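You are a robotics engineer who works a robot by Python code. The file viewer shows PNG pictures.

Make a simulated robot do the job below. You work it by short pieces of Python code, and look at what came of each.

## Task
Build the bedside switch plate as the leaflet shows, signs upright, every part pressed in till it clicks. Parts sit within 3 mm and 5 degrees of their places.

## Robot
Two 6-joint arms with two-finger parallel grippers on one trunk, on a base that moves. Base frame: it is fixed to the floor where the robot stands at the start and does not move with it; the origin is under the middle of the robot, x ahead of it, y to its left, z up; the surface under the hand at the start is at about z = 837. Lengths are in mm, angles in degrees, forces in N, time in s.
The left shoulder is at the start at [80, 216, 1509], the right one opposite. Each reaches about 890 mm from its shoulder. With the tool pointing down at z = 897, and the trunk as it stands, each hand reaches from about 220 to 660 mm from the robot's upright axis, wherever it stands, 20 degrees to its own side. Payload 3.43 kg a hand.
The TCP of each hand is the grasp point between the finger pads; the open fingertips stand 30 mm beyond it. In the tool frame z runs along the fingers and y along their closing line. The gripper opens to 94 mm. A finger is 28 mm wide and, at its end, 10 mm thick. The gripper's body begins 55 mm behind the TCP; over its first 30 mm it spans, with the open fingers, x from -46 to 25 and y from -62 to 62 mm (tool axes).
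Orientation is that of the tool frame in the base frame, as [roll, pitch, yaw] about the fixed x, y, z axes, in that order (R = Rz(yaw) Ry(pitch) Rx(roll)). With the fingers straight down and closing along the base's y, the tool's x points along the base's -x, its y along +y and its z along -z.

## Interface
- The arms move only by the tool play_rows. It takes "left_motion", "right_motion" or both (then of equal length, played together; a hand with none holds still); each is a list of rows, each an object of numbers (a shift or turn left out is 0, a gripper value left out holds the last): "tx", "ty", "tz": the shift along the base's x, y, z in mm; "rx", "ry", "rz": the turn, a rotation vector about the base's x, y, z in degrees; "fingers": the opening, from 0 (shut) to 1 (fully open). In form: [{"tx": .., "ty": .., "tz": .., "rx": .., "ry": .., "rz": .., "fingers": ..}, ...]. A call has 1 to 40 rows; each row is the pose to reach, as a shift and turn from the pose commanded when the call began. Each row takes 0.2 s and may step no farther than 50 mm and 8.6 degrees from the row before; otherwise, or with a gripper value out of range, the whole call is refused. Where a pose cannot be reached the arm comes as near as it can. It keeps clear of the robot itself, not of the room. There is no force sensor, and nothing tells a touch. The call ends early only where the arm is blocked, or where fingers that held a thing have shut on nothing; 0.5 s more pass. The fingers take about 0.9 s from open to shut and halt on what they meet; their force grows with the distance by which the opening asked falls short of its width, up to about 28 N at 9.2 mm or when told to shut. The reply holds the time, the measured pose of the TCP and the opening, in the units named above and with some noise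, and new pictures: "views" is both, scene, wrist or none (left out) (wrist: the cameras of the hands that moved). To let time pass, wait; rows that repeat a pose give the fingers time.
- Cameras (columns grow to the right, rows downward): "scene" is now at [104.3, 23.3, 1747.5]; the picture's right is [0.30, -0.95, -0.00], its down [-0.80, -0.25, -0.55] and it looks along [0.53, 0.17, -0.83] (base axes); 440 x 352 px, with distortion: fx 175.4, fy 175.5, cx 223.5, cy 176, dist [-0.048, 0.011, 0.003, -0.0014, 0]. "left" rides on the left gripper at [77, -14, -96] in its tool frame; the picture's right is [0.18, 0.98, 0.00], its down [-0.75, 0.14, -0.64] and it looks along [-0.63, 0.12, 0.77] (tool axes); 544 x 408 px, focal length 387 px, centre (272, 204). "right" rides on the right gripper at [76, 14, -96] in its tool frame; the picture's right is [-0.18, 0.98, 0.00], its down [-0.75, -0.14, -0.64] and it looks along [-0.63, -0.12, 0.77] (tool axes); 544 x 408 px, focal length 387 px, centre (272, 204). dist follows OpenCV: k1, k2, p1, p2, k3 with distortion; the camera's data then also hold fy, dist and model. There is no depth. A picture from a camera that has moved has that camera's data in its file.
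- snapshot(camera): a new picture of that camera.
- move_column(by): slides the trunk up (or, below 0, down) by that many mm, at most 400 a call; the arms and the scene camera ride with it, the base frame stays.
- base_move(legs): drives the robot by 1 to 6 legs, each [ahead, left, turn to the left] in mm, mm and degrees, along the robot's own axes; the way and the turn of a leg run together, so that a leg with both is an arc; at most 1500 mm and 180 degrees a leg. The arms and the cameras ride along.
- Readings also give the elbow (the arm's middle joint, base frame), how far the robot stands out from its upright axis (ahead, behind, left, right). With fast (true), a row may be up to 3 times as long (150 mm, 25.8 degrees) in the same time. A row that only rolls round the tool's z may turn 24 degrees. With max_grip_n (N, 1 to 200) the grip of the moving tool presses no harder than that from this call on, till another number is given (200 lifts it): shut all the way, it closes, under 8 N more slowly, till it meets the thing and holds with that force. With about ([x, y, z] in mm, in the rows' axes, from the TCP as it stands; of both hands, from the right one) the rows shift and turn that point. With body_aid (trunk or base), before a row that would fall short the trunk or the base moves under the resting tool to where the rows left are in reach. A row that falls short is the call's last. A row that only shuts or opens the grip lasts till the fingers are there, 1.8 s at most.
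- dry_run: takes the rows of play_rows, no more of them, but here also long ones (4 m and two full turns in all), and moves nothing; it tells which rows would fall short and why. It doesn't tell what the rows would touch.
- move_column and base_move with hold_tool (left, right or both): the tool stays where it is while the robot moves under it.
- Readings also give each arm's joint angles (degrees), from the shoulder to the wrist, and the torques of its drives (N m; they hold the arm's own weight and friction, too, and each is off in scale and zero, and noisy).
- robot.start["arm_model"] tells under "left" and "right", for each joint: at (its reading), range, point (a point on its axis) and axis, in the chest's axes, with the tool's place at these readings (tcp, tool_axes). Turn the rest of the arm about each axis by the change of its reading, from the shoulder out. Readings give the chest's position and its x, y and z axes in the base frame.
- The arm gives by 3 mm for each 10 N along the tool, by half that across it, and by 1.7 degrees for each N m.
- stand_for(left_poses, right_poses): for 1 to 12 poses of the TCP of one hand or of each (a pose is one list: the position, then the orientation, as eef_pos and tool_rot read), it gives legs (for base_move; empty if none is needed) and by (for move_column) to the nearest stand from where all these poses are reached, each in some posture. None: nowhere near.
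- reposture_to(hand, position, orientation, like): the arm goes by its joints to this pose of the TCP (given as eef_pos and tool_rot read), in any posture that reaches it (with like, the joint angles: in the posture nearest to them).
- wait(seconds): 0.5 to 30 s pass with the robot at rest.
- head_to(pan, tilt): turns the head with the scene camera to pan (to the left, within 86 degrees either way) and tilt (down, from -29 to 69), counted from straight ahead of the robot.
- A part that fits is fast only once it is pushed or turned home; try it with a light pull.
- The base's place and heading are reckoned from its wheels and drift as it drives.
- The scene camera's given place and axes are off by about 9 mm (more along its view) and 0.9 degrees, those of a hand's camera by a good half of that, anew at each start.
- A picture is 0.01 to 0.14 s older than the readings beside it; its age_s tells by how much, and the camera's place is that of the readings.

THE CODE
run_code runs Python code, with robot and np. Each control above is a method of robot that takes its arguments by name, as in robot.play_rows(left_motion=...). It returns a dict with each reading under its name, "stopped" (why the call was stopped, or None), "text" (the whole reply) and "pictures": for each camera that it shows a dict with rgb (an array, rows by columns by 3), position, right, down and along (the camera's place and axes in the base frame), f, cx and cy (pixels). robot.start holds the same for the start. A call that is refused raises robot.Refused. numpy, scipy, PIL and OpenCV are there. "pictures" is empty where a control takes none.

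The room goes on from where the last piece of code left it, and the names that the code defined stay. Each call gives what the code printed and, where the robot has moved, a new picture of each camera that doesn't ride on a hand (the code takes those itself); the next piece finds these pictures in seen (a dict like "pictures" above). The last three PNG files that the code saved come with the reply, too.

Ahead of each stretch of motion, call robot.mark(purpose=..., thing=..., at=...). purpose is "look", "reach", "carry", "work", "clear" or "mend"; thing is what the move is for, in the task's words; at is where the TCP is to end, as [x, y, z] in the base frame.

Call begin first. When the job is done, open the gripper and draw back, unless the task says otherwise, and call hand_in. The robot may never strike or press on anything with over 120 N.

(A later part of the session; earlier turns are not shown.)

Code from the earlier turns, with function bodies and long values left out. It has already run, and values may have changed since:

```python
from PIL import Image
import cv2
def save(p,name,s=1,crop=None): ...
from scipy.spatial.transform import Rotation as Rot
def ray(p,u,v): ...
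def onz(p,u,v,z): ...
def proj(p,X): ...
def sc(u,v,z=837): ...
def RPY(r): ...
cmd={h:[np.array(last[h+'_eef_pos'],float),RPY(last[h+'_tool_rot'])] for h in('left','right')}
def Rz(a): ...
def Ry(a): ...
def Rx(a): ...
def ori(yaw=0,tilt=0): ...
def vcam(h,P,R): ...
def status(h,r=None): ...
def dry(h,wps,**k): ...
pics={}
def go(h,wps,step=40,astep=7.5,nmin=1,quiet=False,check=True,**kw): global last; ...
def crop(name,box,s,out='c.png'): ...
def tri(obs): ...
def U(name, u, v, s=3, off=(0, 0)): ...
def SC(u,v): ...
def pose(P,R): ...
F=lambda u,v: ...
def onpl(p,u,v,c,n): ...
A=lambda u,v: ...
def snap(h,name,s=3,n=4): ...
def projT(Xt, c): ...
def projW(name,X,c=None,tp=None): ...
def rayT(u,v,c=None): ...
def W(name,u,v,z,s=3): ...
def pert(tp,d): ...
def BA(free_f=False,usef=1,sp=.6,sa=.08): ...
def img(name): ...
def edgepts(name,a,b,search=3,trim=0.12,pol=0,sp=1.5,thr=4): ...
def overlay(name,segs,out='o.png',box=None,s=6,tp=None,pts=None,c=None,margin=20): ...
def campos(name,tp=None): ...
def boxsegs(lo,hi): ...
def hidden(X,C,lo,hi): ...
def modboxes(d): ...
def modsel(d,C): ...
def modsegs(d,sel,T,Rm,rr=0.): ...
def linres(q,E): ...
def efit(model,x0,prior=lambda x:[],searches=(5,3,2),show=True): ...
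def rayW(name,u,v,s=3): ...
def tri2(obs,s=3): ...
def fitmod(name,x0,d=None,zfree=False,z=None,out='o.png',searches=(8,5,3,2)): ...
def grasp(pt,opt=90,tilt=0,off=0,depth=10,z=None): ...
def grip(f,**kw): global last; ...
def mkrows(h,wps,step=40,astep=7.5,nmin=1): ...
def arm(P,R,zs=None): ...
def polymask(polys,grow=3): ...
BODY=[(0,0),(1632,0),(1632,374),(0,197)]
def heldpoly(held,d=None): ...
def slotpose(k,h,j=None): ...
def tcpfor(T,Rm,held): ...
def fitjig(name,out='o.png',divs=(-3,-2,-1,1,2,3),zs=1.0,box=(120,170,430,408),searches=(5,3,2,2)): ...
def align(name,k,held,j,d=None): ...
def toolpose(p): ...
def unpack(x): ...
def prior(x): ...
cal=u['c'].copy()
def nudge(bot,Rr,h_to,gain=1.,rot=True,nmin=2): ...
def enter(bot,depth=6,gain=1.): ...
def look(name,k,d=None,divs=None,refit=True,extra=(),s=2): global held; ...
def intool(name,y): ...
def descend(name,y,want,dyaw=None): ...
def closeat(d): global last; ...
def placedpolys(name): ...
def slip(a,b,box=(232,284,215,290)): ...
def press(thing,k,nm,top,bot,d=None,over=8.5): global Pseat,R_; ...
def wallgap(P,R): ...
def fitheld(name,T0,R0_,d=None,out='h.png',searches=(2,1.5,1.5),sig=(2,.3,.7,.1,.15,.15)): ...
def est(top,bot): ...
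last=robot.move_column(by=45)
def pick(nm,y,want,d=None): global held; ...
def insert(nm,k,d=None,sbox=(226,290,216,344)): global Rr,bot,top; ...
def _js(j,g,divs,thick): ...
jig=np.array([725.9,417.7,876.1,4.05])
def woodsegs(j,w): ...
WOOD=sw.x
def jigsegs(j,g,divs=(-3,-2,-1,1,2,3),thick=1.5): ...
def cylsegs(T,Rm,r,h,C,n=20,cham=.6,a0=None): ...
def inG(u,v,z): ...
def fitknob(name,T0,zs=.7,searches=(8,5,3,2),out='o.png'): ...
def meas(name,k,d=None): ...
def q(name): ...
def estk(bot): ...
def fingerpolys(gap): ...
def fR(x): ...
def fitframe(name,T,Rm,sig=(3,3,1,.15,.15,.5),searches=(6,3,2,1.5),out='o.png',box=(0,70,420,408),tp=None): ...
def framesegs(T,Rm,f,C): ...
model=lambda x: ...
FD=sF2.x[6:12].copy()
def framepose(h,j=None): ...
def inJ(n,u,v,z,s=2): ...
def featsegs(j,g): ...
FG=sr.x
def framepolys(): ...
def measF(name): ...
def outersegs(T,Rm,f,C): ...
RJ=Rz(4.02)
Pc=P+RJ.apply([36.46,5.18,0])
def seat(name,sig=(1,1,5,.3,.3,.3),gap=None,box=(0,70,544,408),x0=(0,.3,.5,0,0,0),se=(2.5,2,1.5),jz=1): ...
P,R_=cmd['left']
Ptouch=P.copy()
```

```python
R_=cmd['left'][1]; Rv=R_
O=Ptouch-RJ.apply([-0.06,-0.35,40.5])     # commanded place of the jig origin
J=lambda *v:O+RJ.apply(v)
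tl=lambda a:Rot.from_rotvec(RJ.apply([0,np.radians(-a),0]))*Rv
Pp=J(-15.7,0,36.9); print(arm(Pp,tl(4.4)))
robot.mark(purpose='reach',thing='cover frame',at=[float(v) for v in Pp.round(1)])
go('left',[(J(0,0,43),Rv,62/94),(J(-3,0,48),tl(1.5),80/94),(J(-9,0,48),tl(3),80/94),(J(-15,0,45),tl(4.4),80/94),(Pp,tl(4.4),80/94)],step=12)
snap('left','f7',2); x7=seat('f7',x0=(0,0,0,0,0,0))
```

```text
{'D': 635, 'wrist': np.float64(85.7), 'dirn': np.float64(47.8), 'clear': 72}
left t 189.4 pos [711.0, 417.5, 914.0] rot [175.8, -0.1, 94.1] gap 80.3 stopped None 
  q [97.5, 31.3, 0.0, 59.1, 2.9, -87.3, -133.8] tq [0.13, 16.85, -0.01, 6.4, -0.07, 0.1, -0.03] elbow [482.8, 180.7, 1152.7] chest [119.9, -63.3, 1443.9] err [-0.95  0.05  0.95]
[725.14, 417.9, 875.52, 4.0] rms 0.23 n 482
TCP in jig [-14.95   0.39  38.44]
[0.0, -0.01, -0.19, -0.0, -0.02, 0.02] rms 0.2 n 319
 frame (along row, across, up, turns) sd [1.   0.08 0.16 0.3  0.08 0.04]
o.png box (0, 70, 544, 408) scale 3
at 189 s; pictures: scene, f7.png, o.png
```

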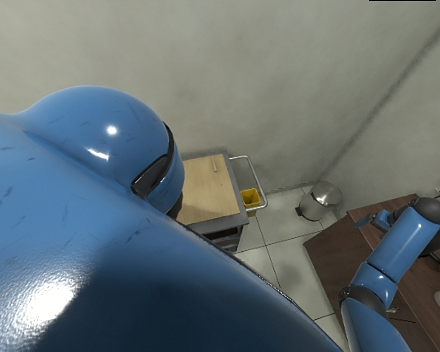

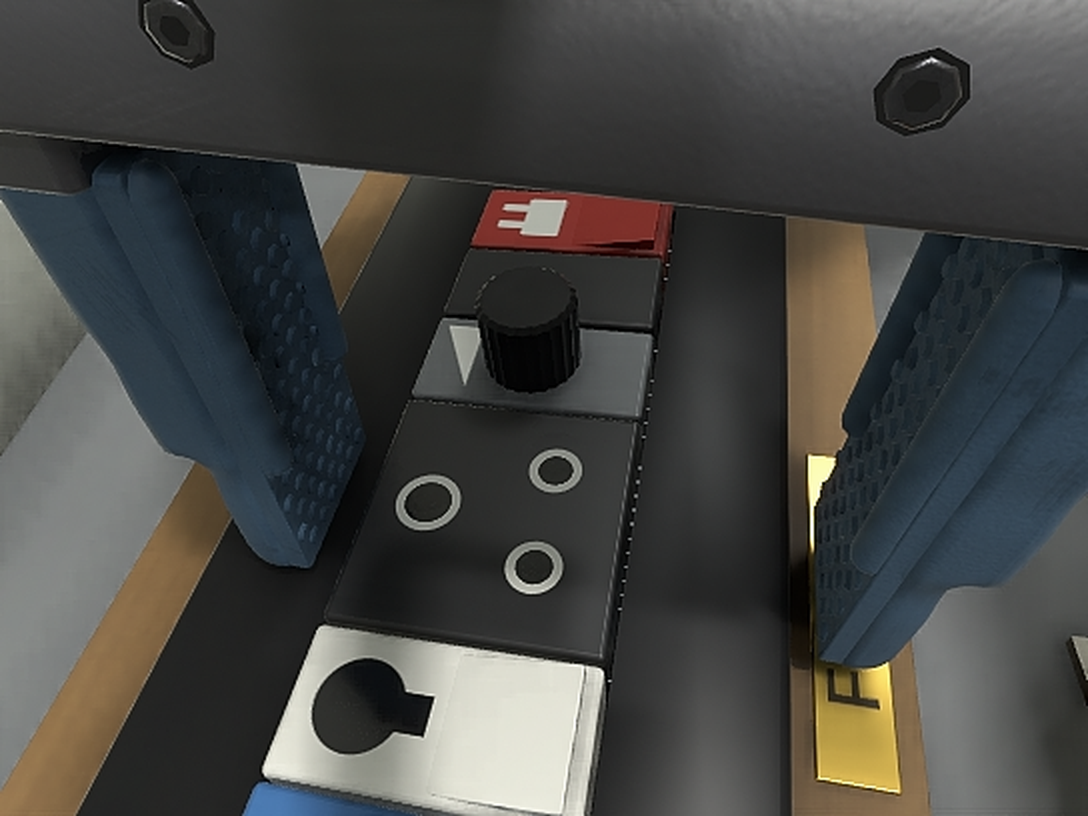

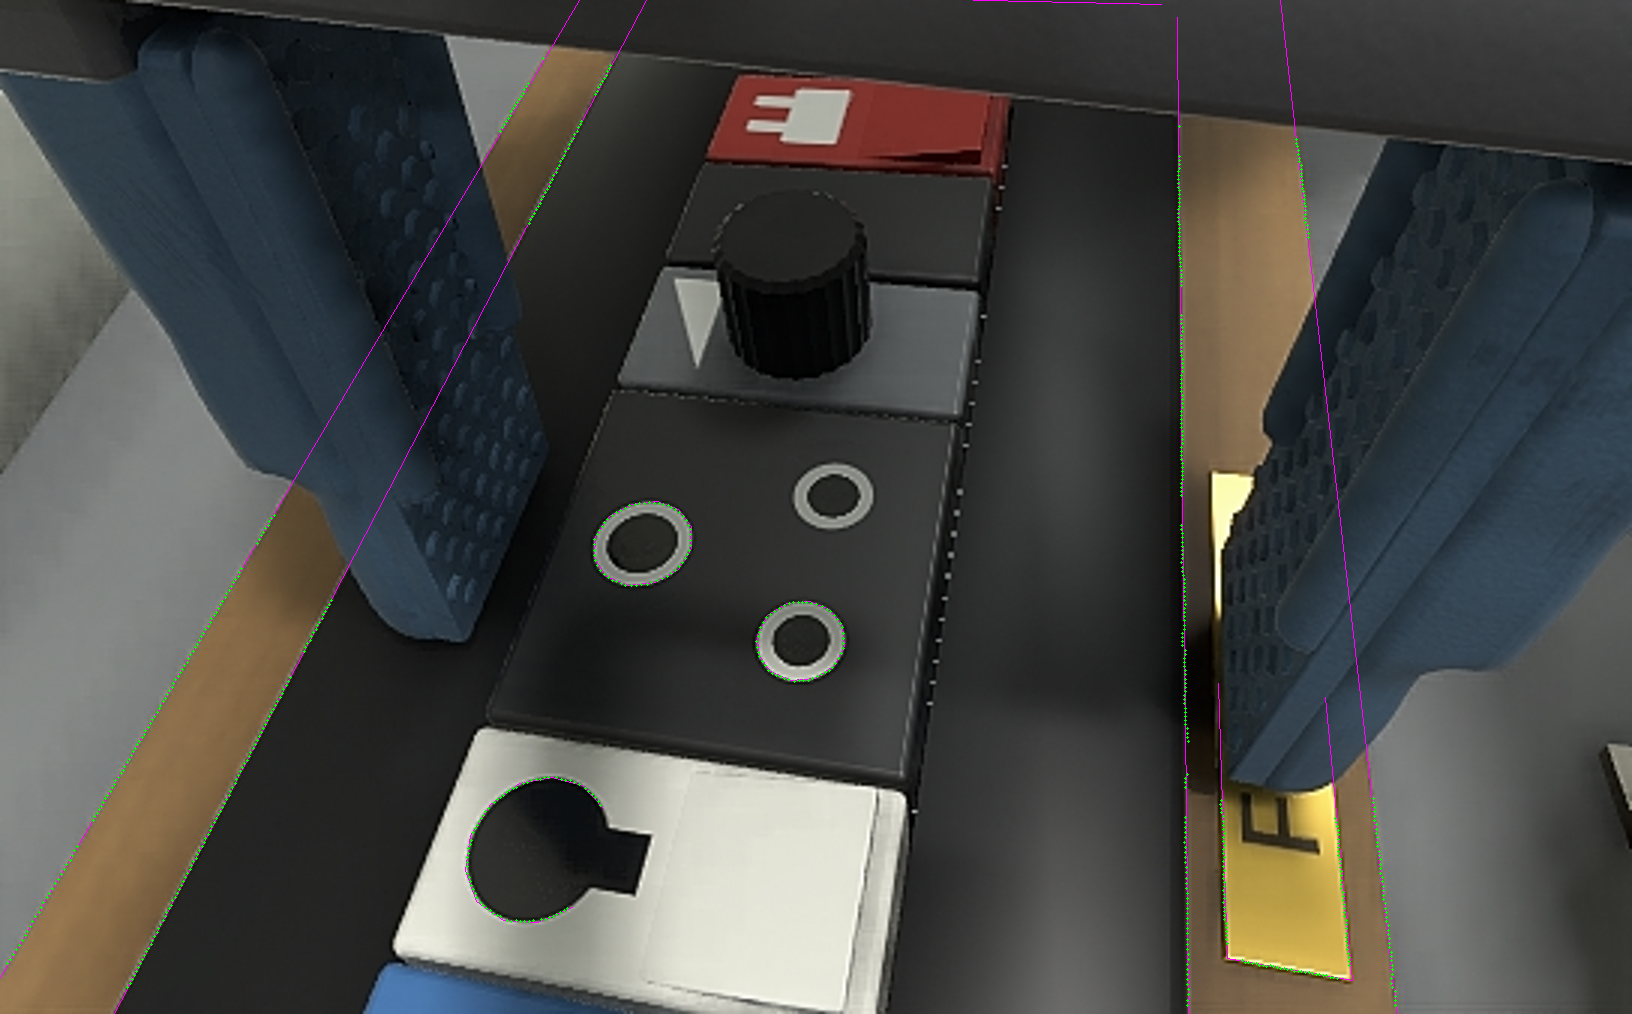

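```python
P,R_=cmd['left']; P=P+RJ.apply([-0.6,0,-1.2])
robot.mark(purpose='work',thing='cover frame',at=[float(v) for v in P.round(1)])
go('left',[(P,R_,0.)],max_grip_n=5)
if last['left_finger_gap']>73.5: grip(0.,max_grip_n=5)
snap('left','f8',2); x8=seat('f8',x0=(0,0,0,0,0,0))
assert 69<last['left_finger_gap']<73.5
go('left',[(P+[0,0,4.0],R_)],step=2)
snap('left','f9',2); x9=seat('f9',x0=(0,0,0,0,0,0))
```

```text
left t 190.2 pos [710.2, 416.9, 912.5] rot [175.8, -0.1, 94.1] gap 72.1 stopped None 
  q [97.5, 31.2, 0.0, 59.2, 2.8, -87.2, -133.8] tq [-0.43, 16.89, -0.15, 6.17, 0.06, 0.34, 0.05] elbow [481.3, 178.2, 1155.7] chest [119.9, -63.4, 1443.9] err [-1.15 -0.51  0.65]
[725.67, 418.55, 875.88, 4.04] rms 0.23 n 461
TCP in jig [-15.57  -0.33  37.22]
[-0.0, 0.01, -0.12, -0.0, -0.11, 0.04] rms 0.17 n 256
 frame (along row, across, up, turns) sd [1.   0.08 0.17 0.3  0.09 0.04]
o.png box (0, 70, 544, 408) scale 3
left t 192.3 pos [710.2, 417.0, 912.6] rot [175.8, 0.0, 94.1] gap 72.0 stopped None 
  q [97.6, 31.1, 0.0, 59.3, 2.9, -87.5, -133.9] tq [0.24, 20.06, -0.09, 8.6, 0.01, 0.4, 0.0] elbow [478.7, 180.4, 1153.9] chest [120.6, -61.8, 1443.4] err [-1.15 -0.41 -3.25]
[725.76, 418.43, 875.71, 4.01] rms 0.24 n 460
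TCP in jig [-15.61  -0.29  37.28]
[-0.0, 0.01, -0.14, -0.0, -0.05, 0.08] rms 0.16 n 255
 frame (along row, across, up, turns) sd [1.   0.08 0.17 0.3  0.09 0.04]
o.png box (0, 70, 544, 408) scale 3
at 193 s; pictures: scene, f8.png, f9.png, o.png
```

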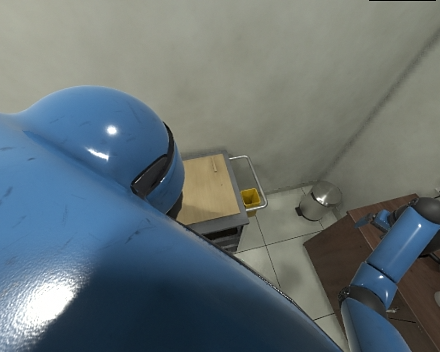

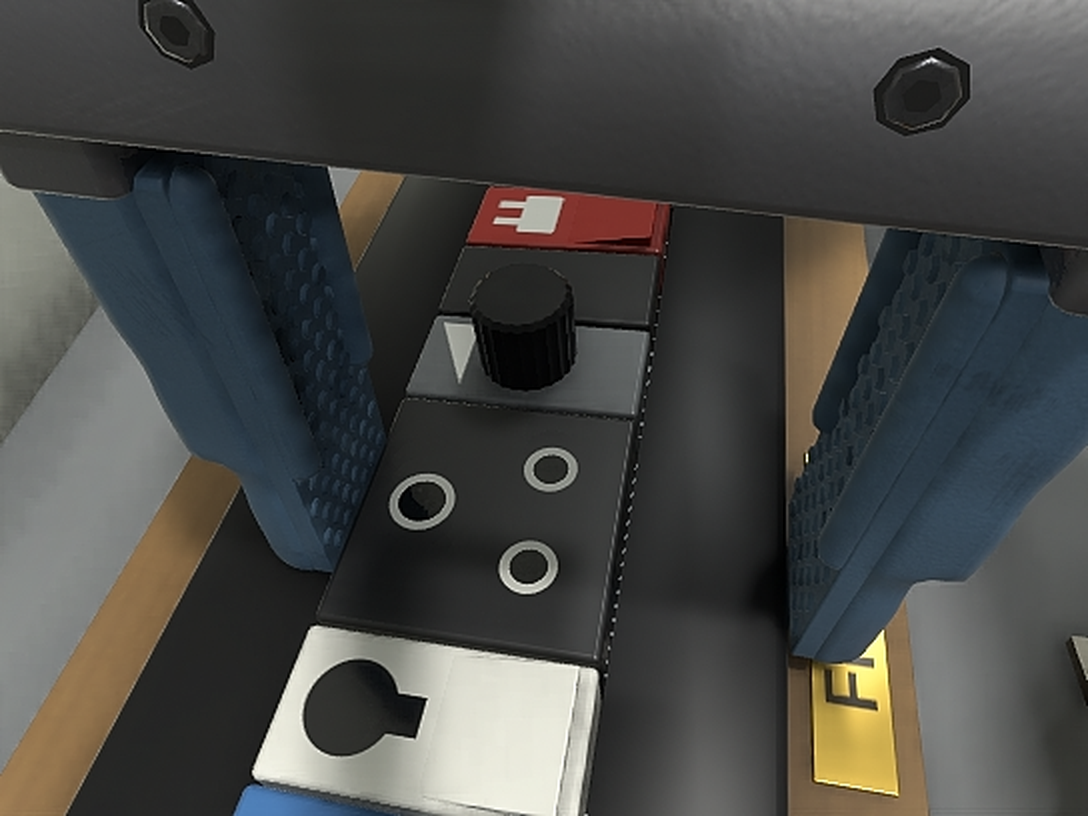

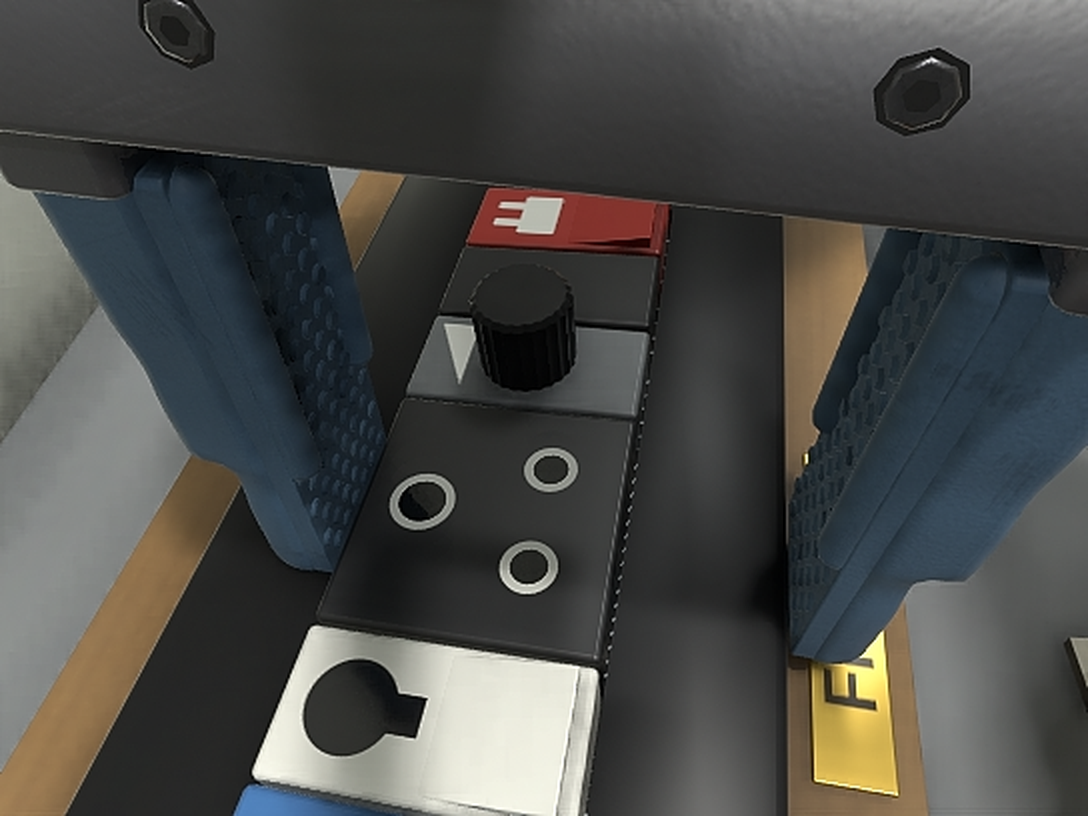

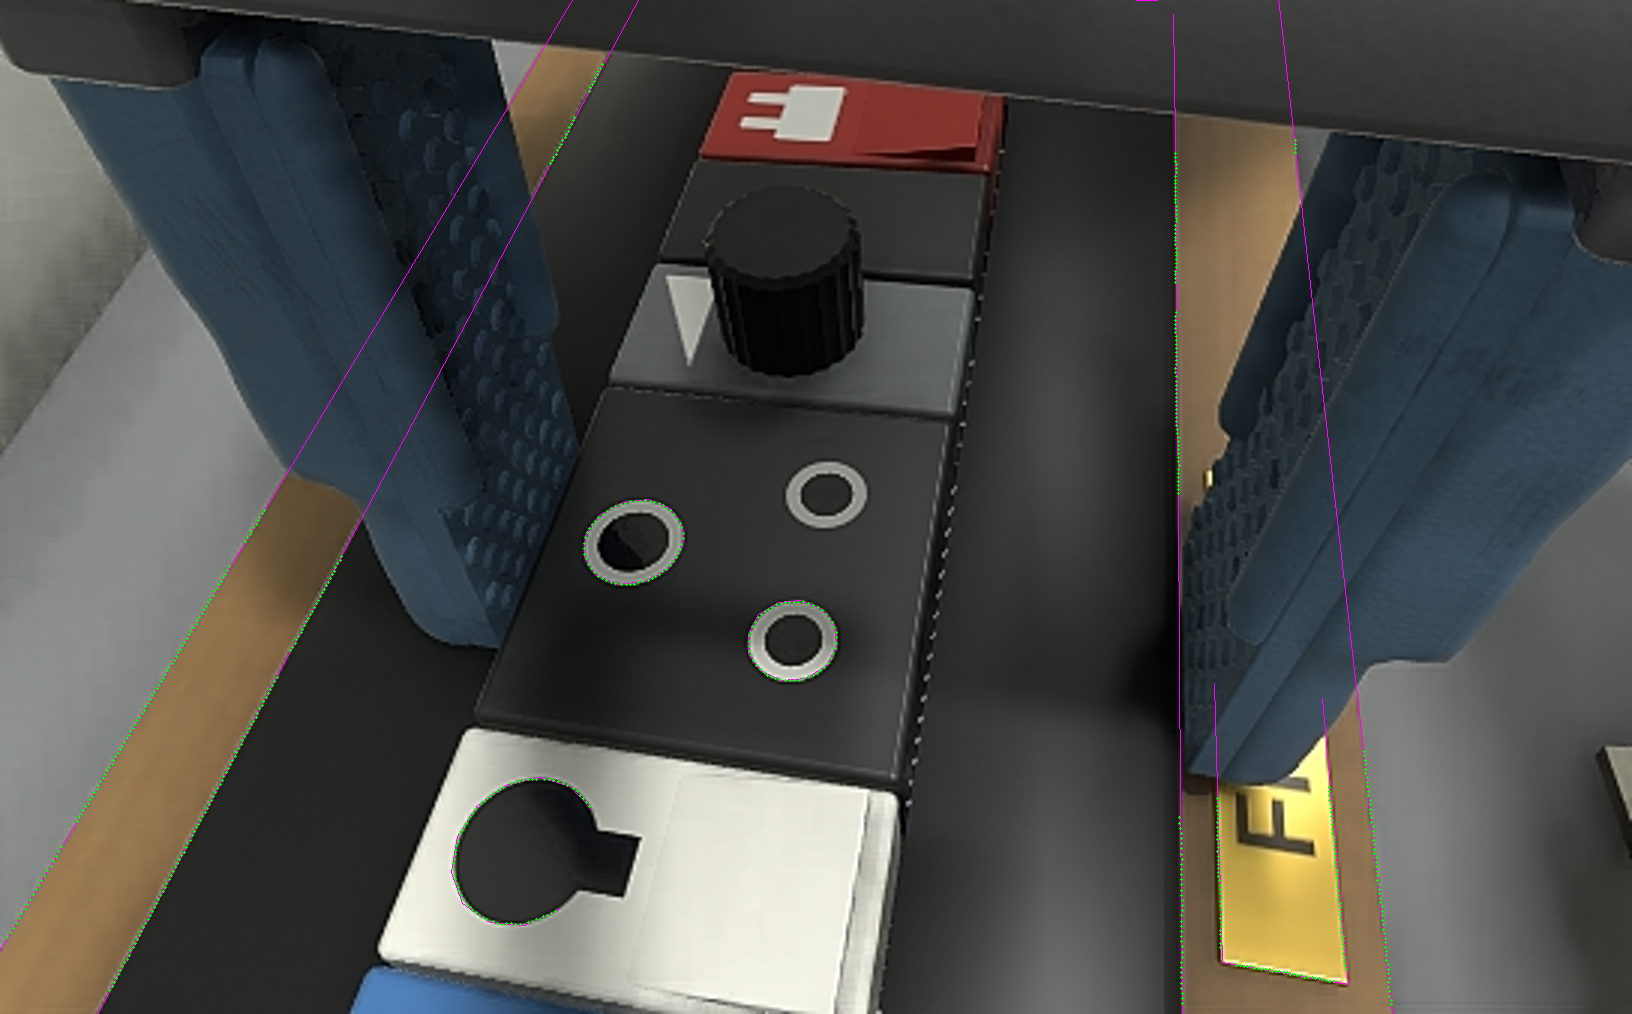

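```python
P,R_=cmd['left']
tx_=lambda a:Rot.from_rotvec(RJ.apply([np.radians(a),0,0]))*Rv
print(tx_(50).apply([0,0,1]))
wps=[(J(-16,0,68),tl(2),1.),(J(-12,-18,105),tx_(14),1.),(J(-10,-100,175),tx_(50),1.)]
for w in wps: print(w[0],arm(w[0],w[1]))
d=robot.dry_run(left_motion=mkrows('left',wps,40,7.5)); print(d['text'][:300])
assert 'every row is in reach' in d['text'] and all(arm(w[0],w[1])['clear']>=62 for w in wps)
robot.mark(purpose='clear',thing='cover frame',at=[float(v) for v in wps[-1][0].round(1)])
grip(1.)
assert last['left_finger_gap']>85
go('left',wps)
snap('left','end',3)
```

```text
[-0.05  0.77 -0.64]
[711.65 417.43 944.15] {'D': 618, 'wrist': np.float64(93.9), 'dirn': np.float64(47.3), 'clear': 83}
[716.9  399.75 981.15] {'D': 572, 'wrist': np.float64(96.2), 'dirn': np.float64(40.9), 'clear': 134}
[ 724.64  318.1  1051.15] {'D': 498, 'wrist': np.float64(92.6), 'dirn': np.float64(19.8), 'clear': 271}
every row is in reach
left t 195.6 pos [711.1, 416.8, 914.5] rot [175.3, 0.2, 94.1] gap 93.9 stopped None 
  q [97.7, 31.1, 0.0, 59.8, 3.2, -87.6, -134.0] tq [0.01, 16.04, -0.09, 6.65, 0.04, 0.12, -0.01] elbow [478.7, 180.4, 1153.9] chest [119.2, -62.8, 1443.0] err [-0.25 -0.61 -1.35]
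left t 197.7 pos [724.3, 318.0, 1053.1] rot [179.9, -50.2, 94.2] gap 93.9 stopped None 
  q [69.4, 13.0, 0.0, 99.4, -47.8, -92.9, -116.9] tq [0.45, 12.16, -0.05, 6.2, -0.81, 0.4, -0.04] elbow [447.0, 55.9, 1100.3] chest [119.2, -62.9, 1443.0] err [-0.34 -0.1   1.95]
at 198 s; pictures: scene, end.png
```

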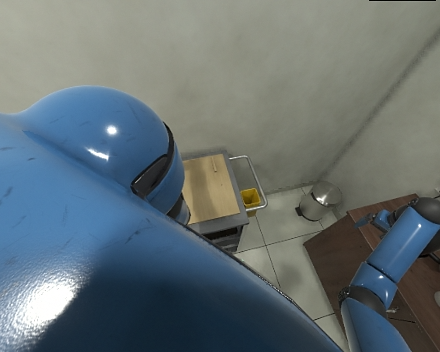

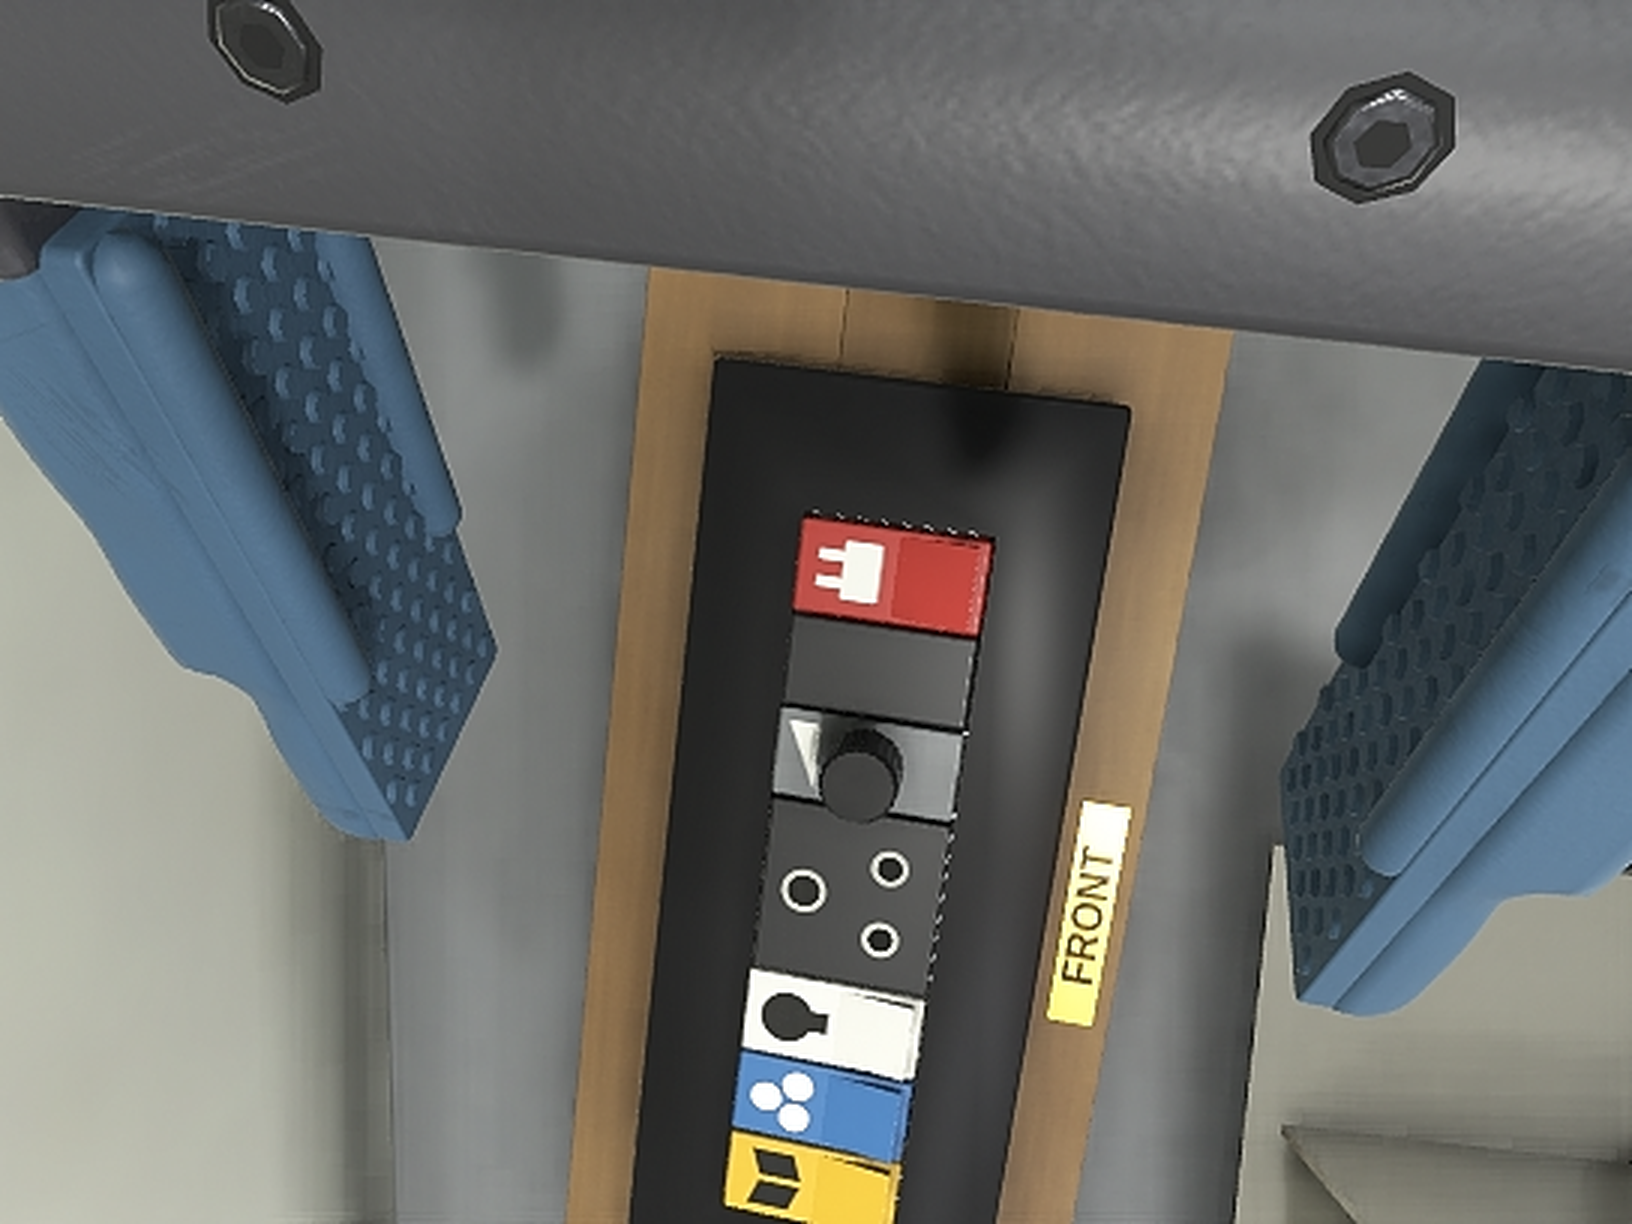

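```python
xe=seat('end',x0=(0,0,0,0,0,0))
j=pics['end']['j']; tp=toolpose(pics['end'])
s=5; ys=np.arange(120,-150,-1/s); xs=np.arange(72,-72,-1/s)
Y,X=np.meshgrid(ys,xs); Pw=j[:3]+Rz(j[3]).apply(np.c_[X.ravel(),Y.ravel(),np.full(X.size,13.)])
q=np.asarray(projW('end',Pw,cal,tp)).reshape(X.shape+(2,)).astype('float32')
o=cv2.remap(img('end').astype('float32'),q[...,0]-.5,q[...,1]-.5,cv2.INTER_CUBIC)
Image.fromarray(np.clip(o,0,255).astype('uint8')).save('final.png')
import os,glob
print(list(pics.keys())[:25]); print([os.path.basename(f) for f in sorted(glob.glob('*.png'),key=os.path.getmtime)][:30], os.getcwd())
```

```text
[726.02, 418.21, 875.41, 4.05] rms 0.21 n 488
TCP in jig [ -8.9  -99.94 177.93]
[-0.54, 0.03, 0.05, -0.0, -0.12, 0.02] rms 0.17 n 456
 frame (along row, across, up, turns) sd [0.08 0.07 0.27 0.3  0.17 0.04]
o.png box (0, 70, 544, 408) scale 3
['leafA', 'leafB', 'leafC', 'floor', 'pA', 'pB', 'pC', 'pC2', 'l0', 'pD', 'pD2', 'yH', 'yH2', 'yG', 'jA', 'jB', 'jC', 'jC2', 'jD', 'jE', 'jF', 'jG', 'jH', 'yDone', 'bH']
['l.png', 'r.png', 'leafA.png', 'leafB.png', 'leafC.png', 'floor.png', 'pA.png', 'pB.png', 'pC.png', 'pC2.png', 'pAo.png', 'pBo.png', 'pD.png', 's.png', 'yH.png', 'yH2.png', 'yG.png', 'jA.png', 'jB.png', 'jAo.png', 'jBo.png', 'jC.png', 'jD.png', 'jE.png', 'jF.png', 'jH.png', 'blue.png', 'white.png', 'yDone.png', 'bH.png'] /workdir/runs/start0
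at 198 s; pictures: o.png, final.png
```

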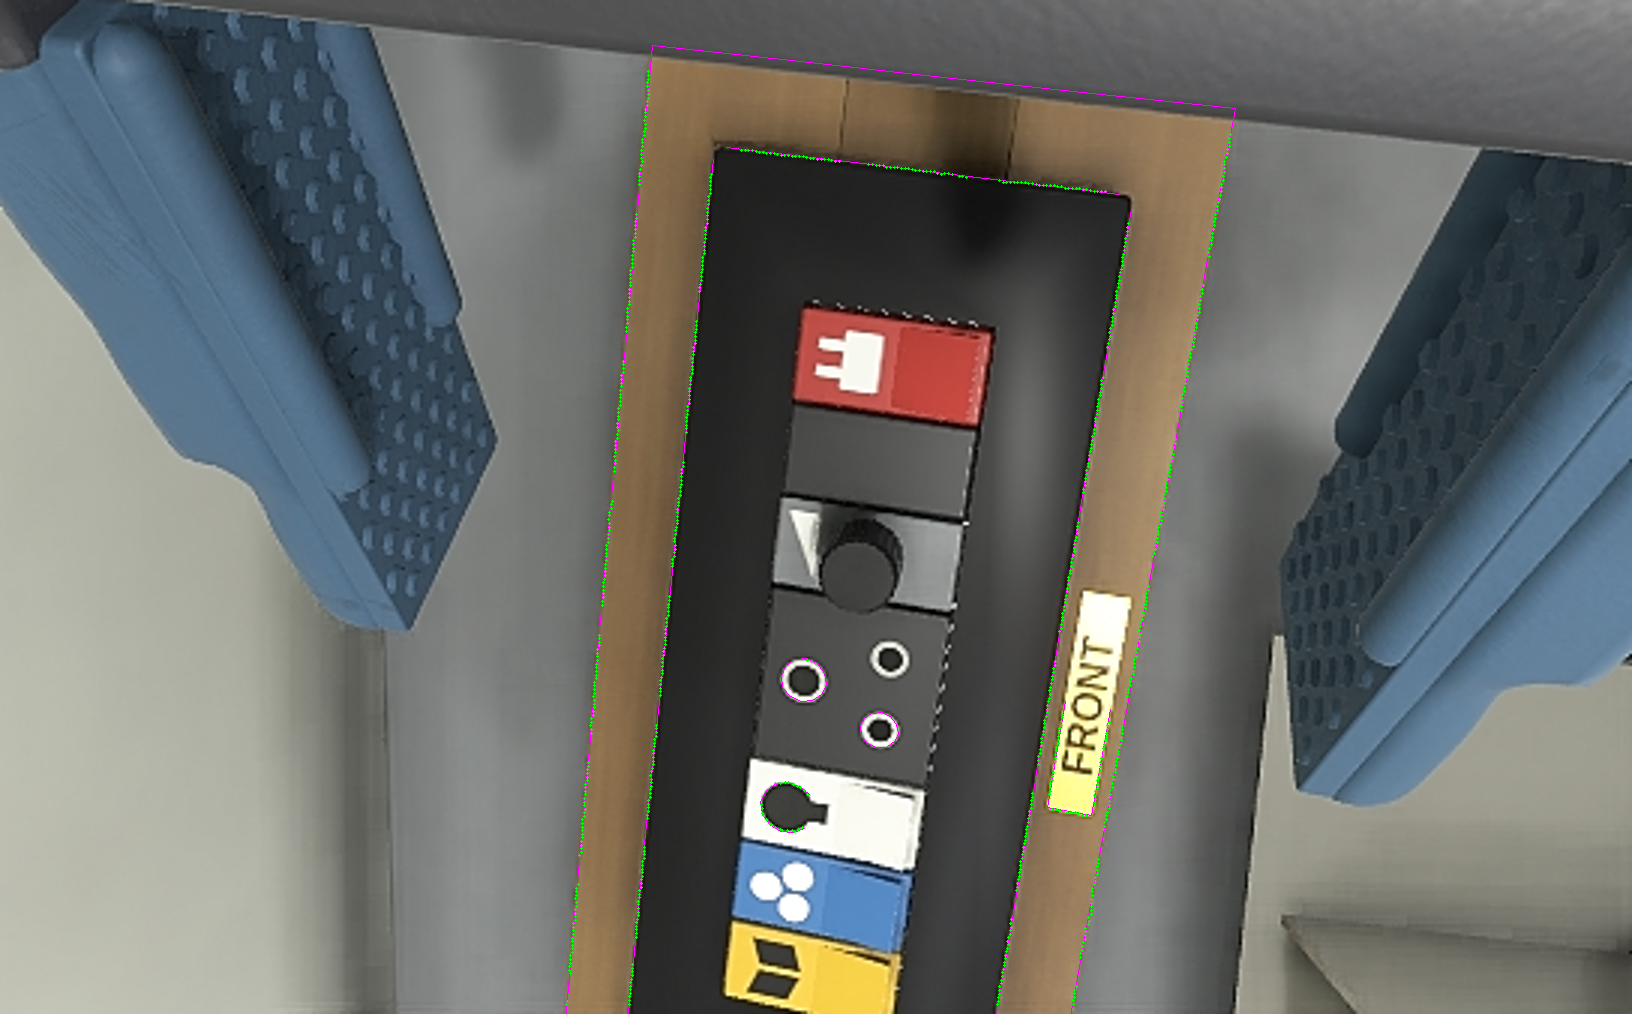

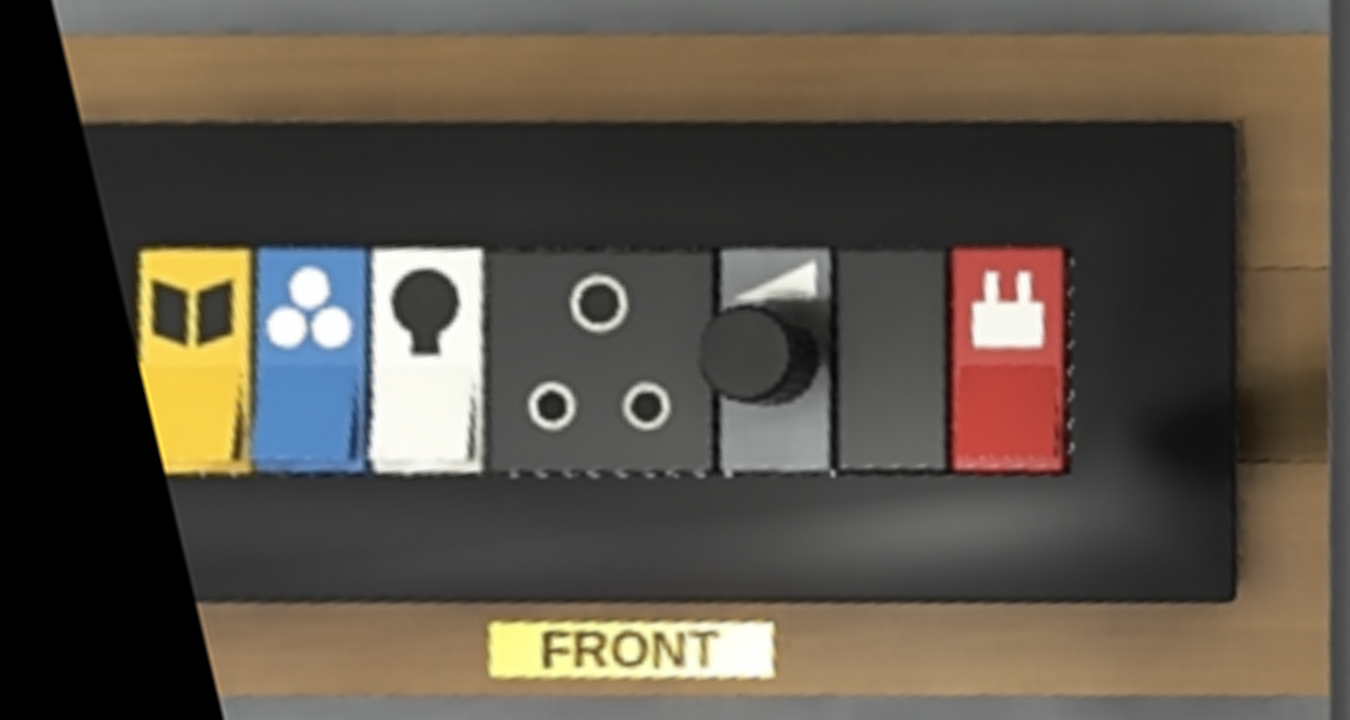

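View /workdir/runs/start0/leafC.png

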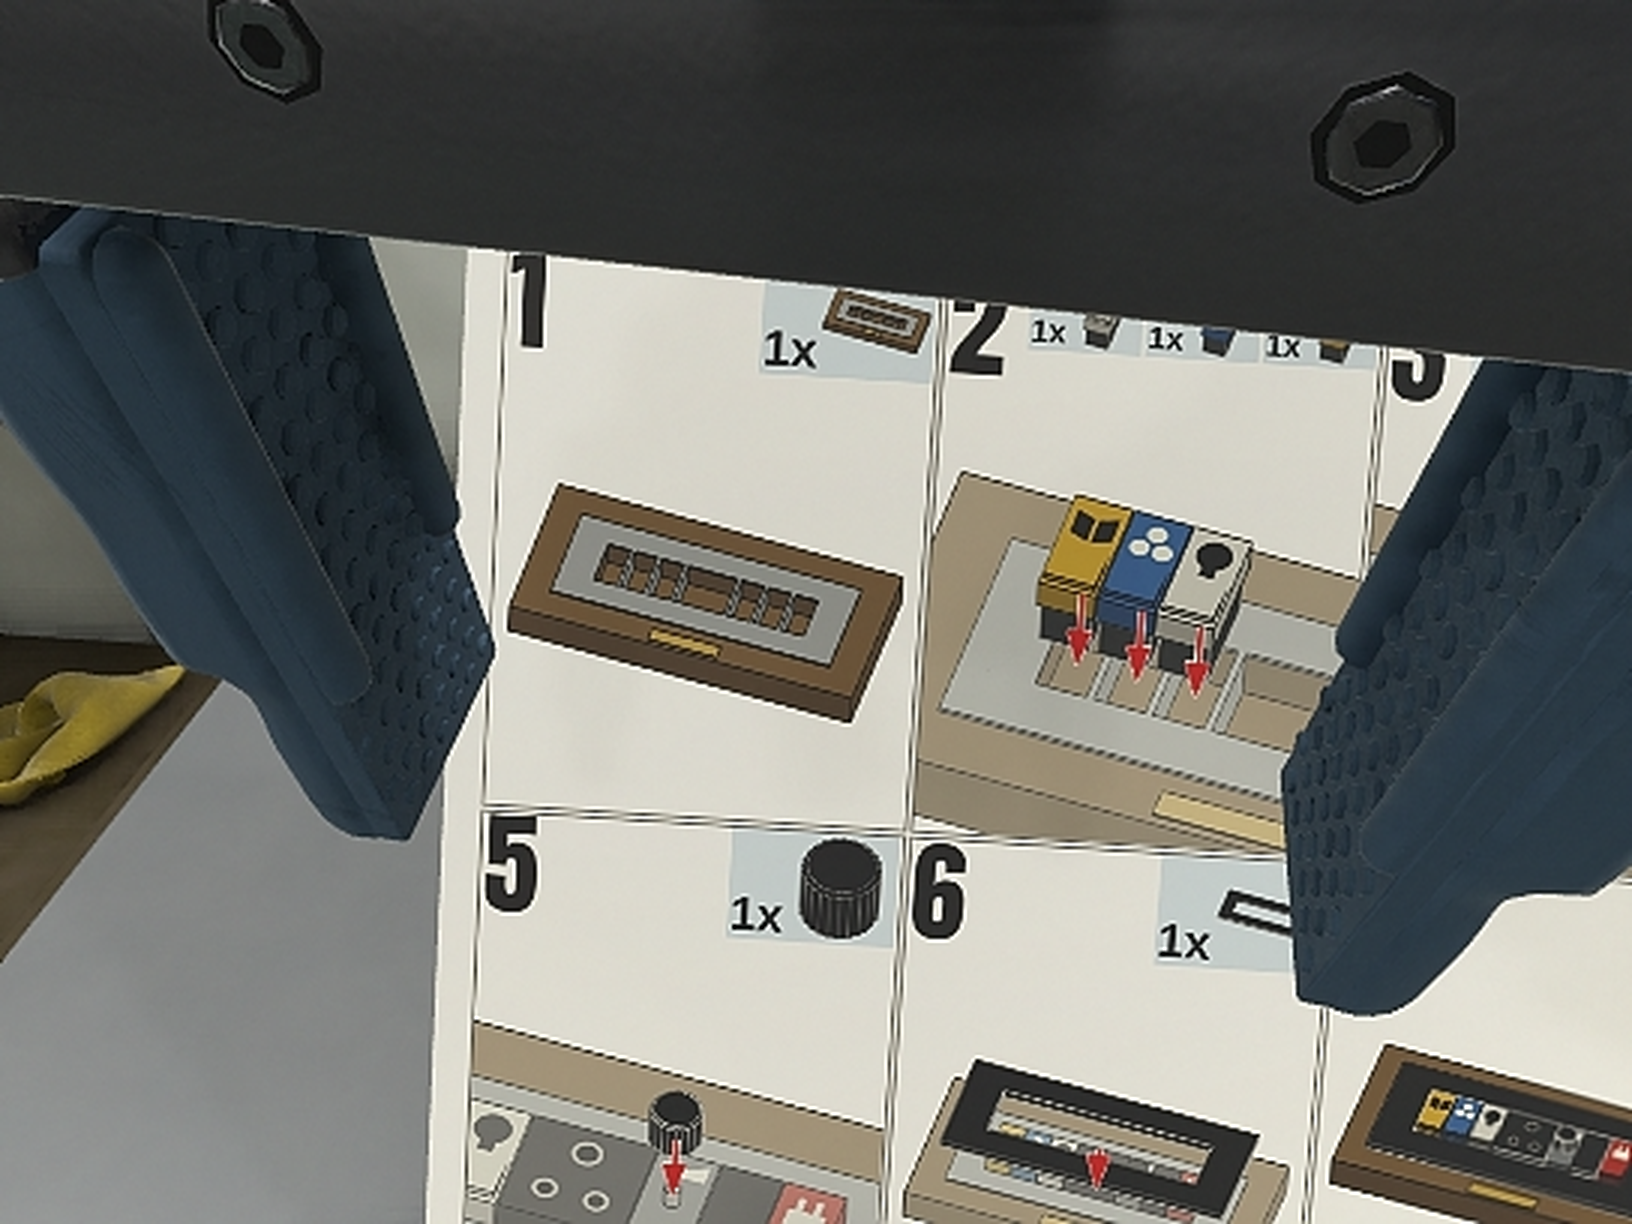

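View /workdir/runs/start0/leafB.png

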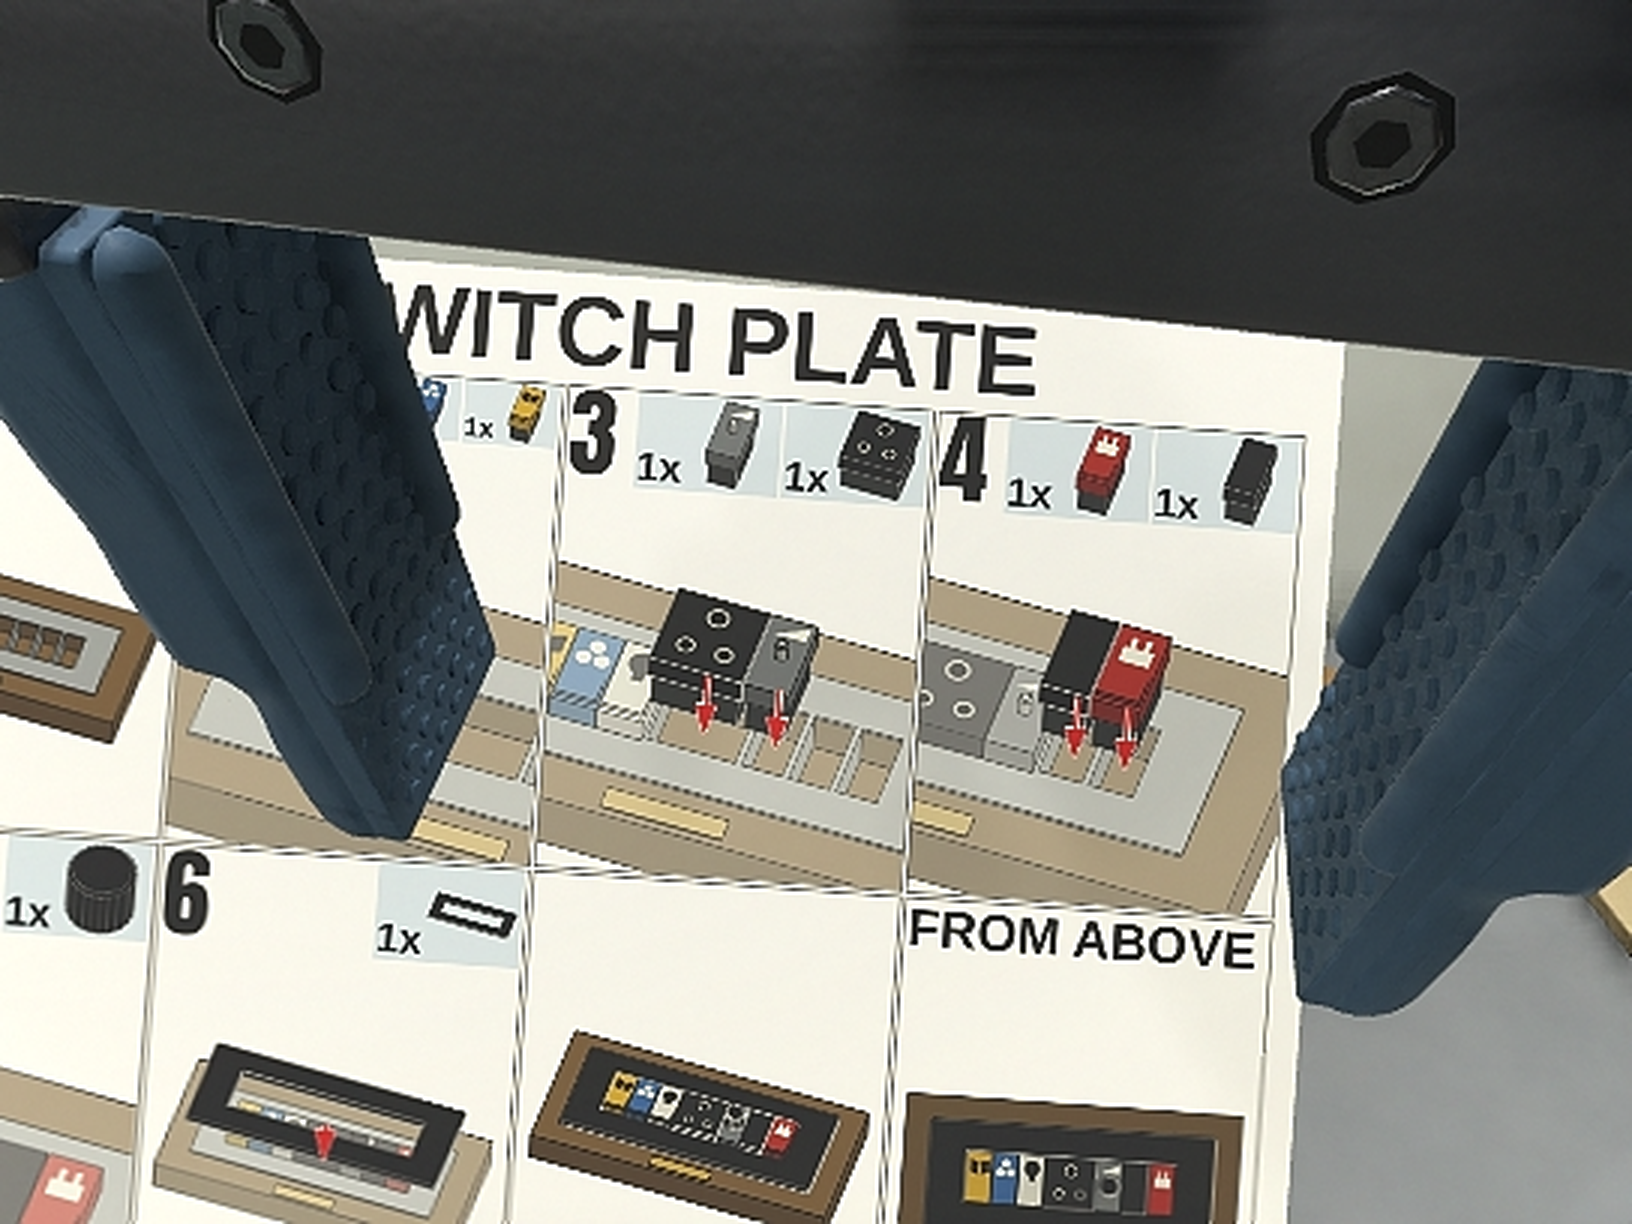

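Request:
hand_in()

```text
Handed in.
```

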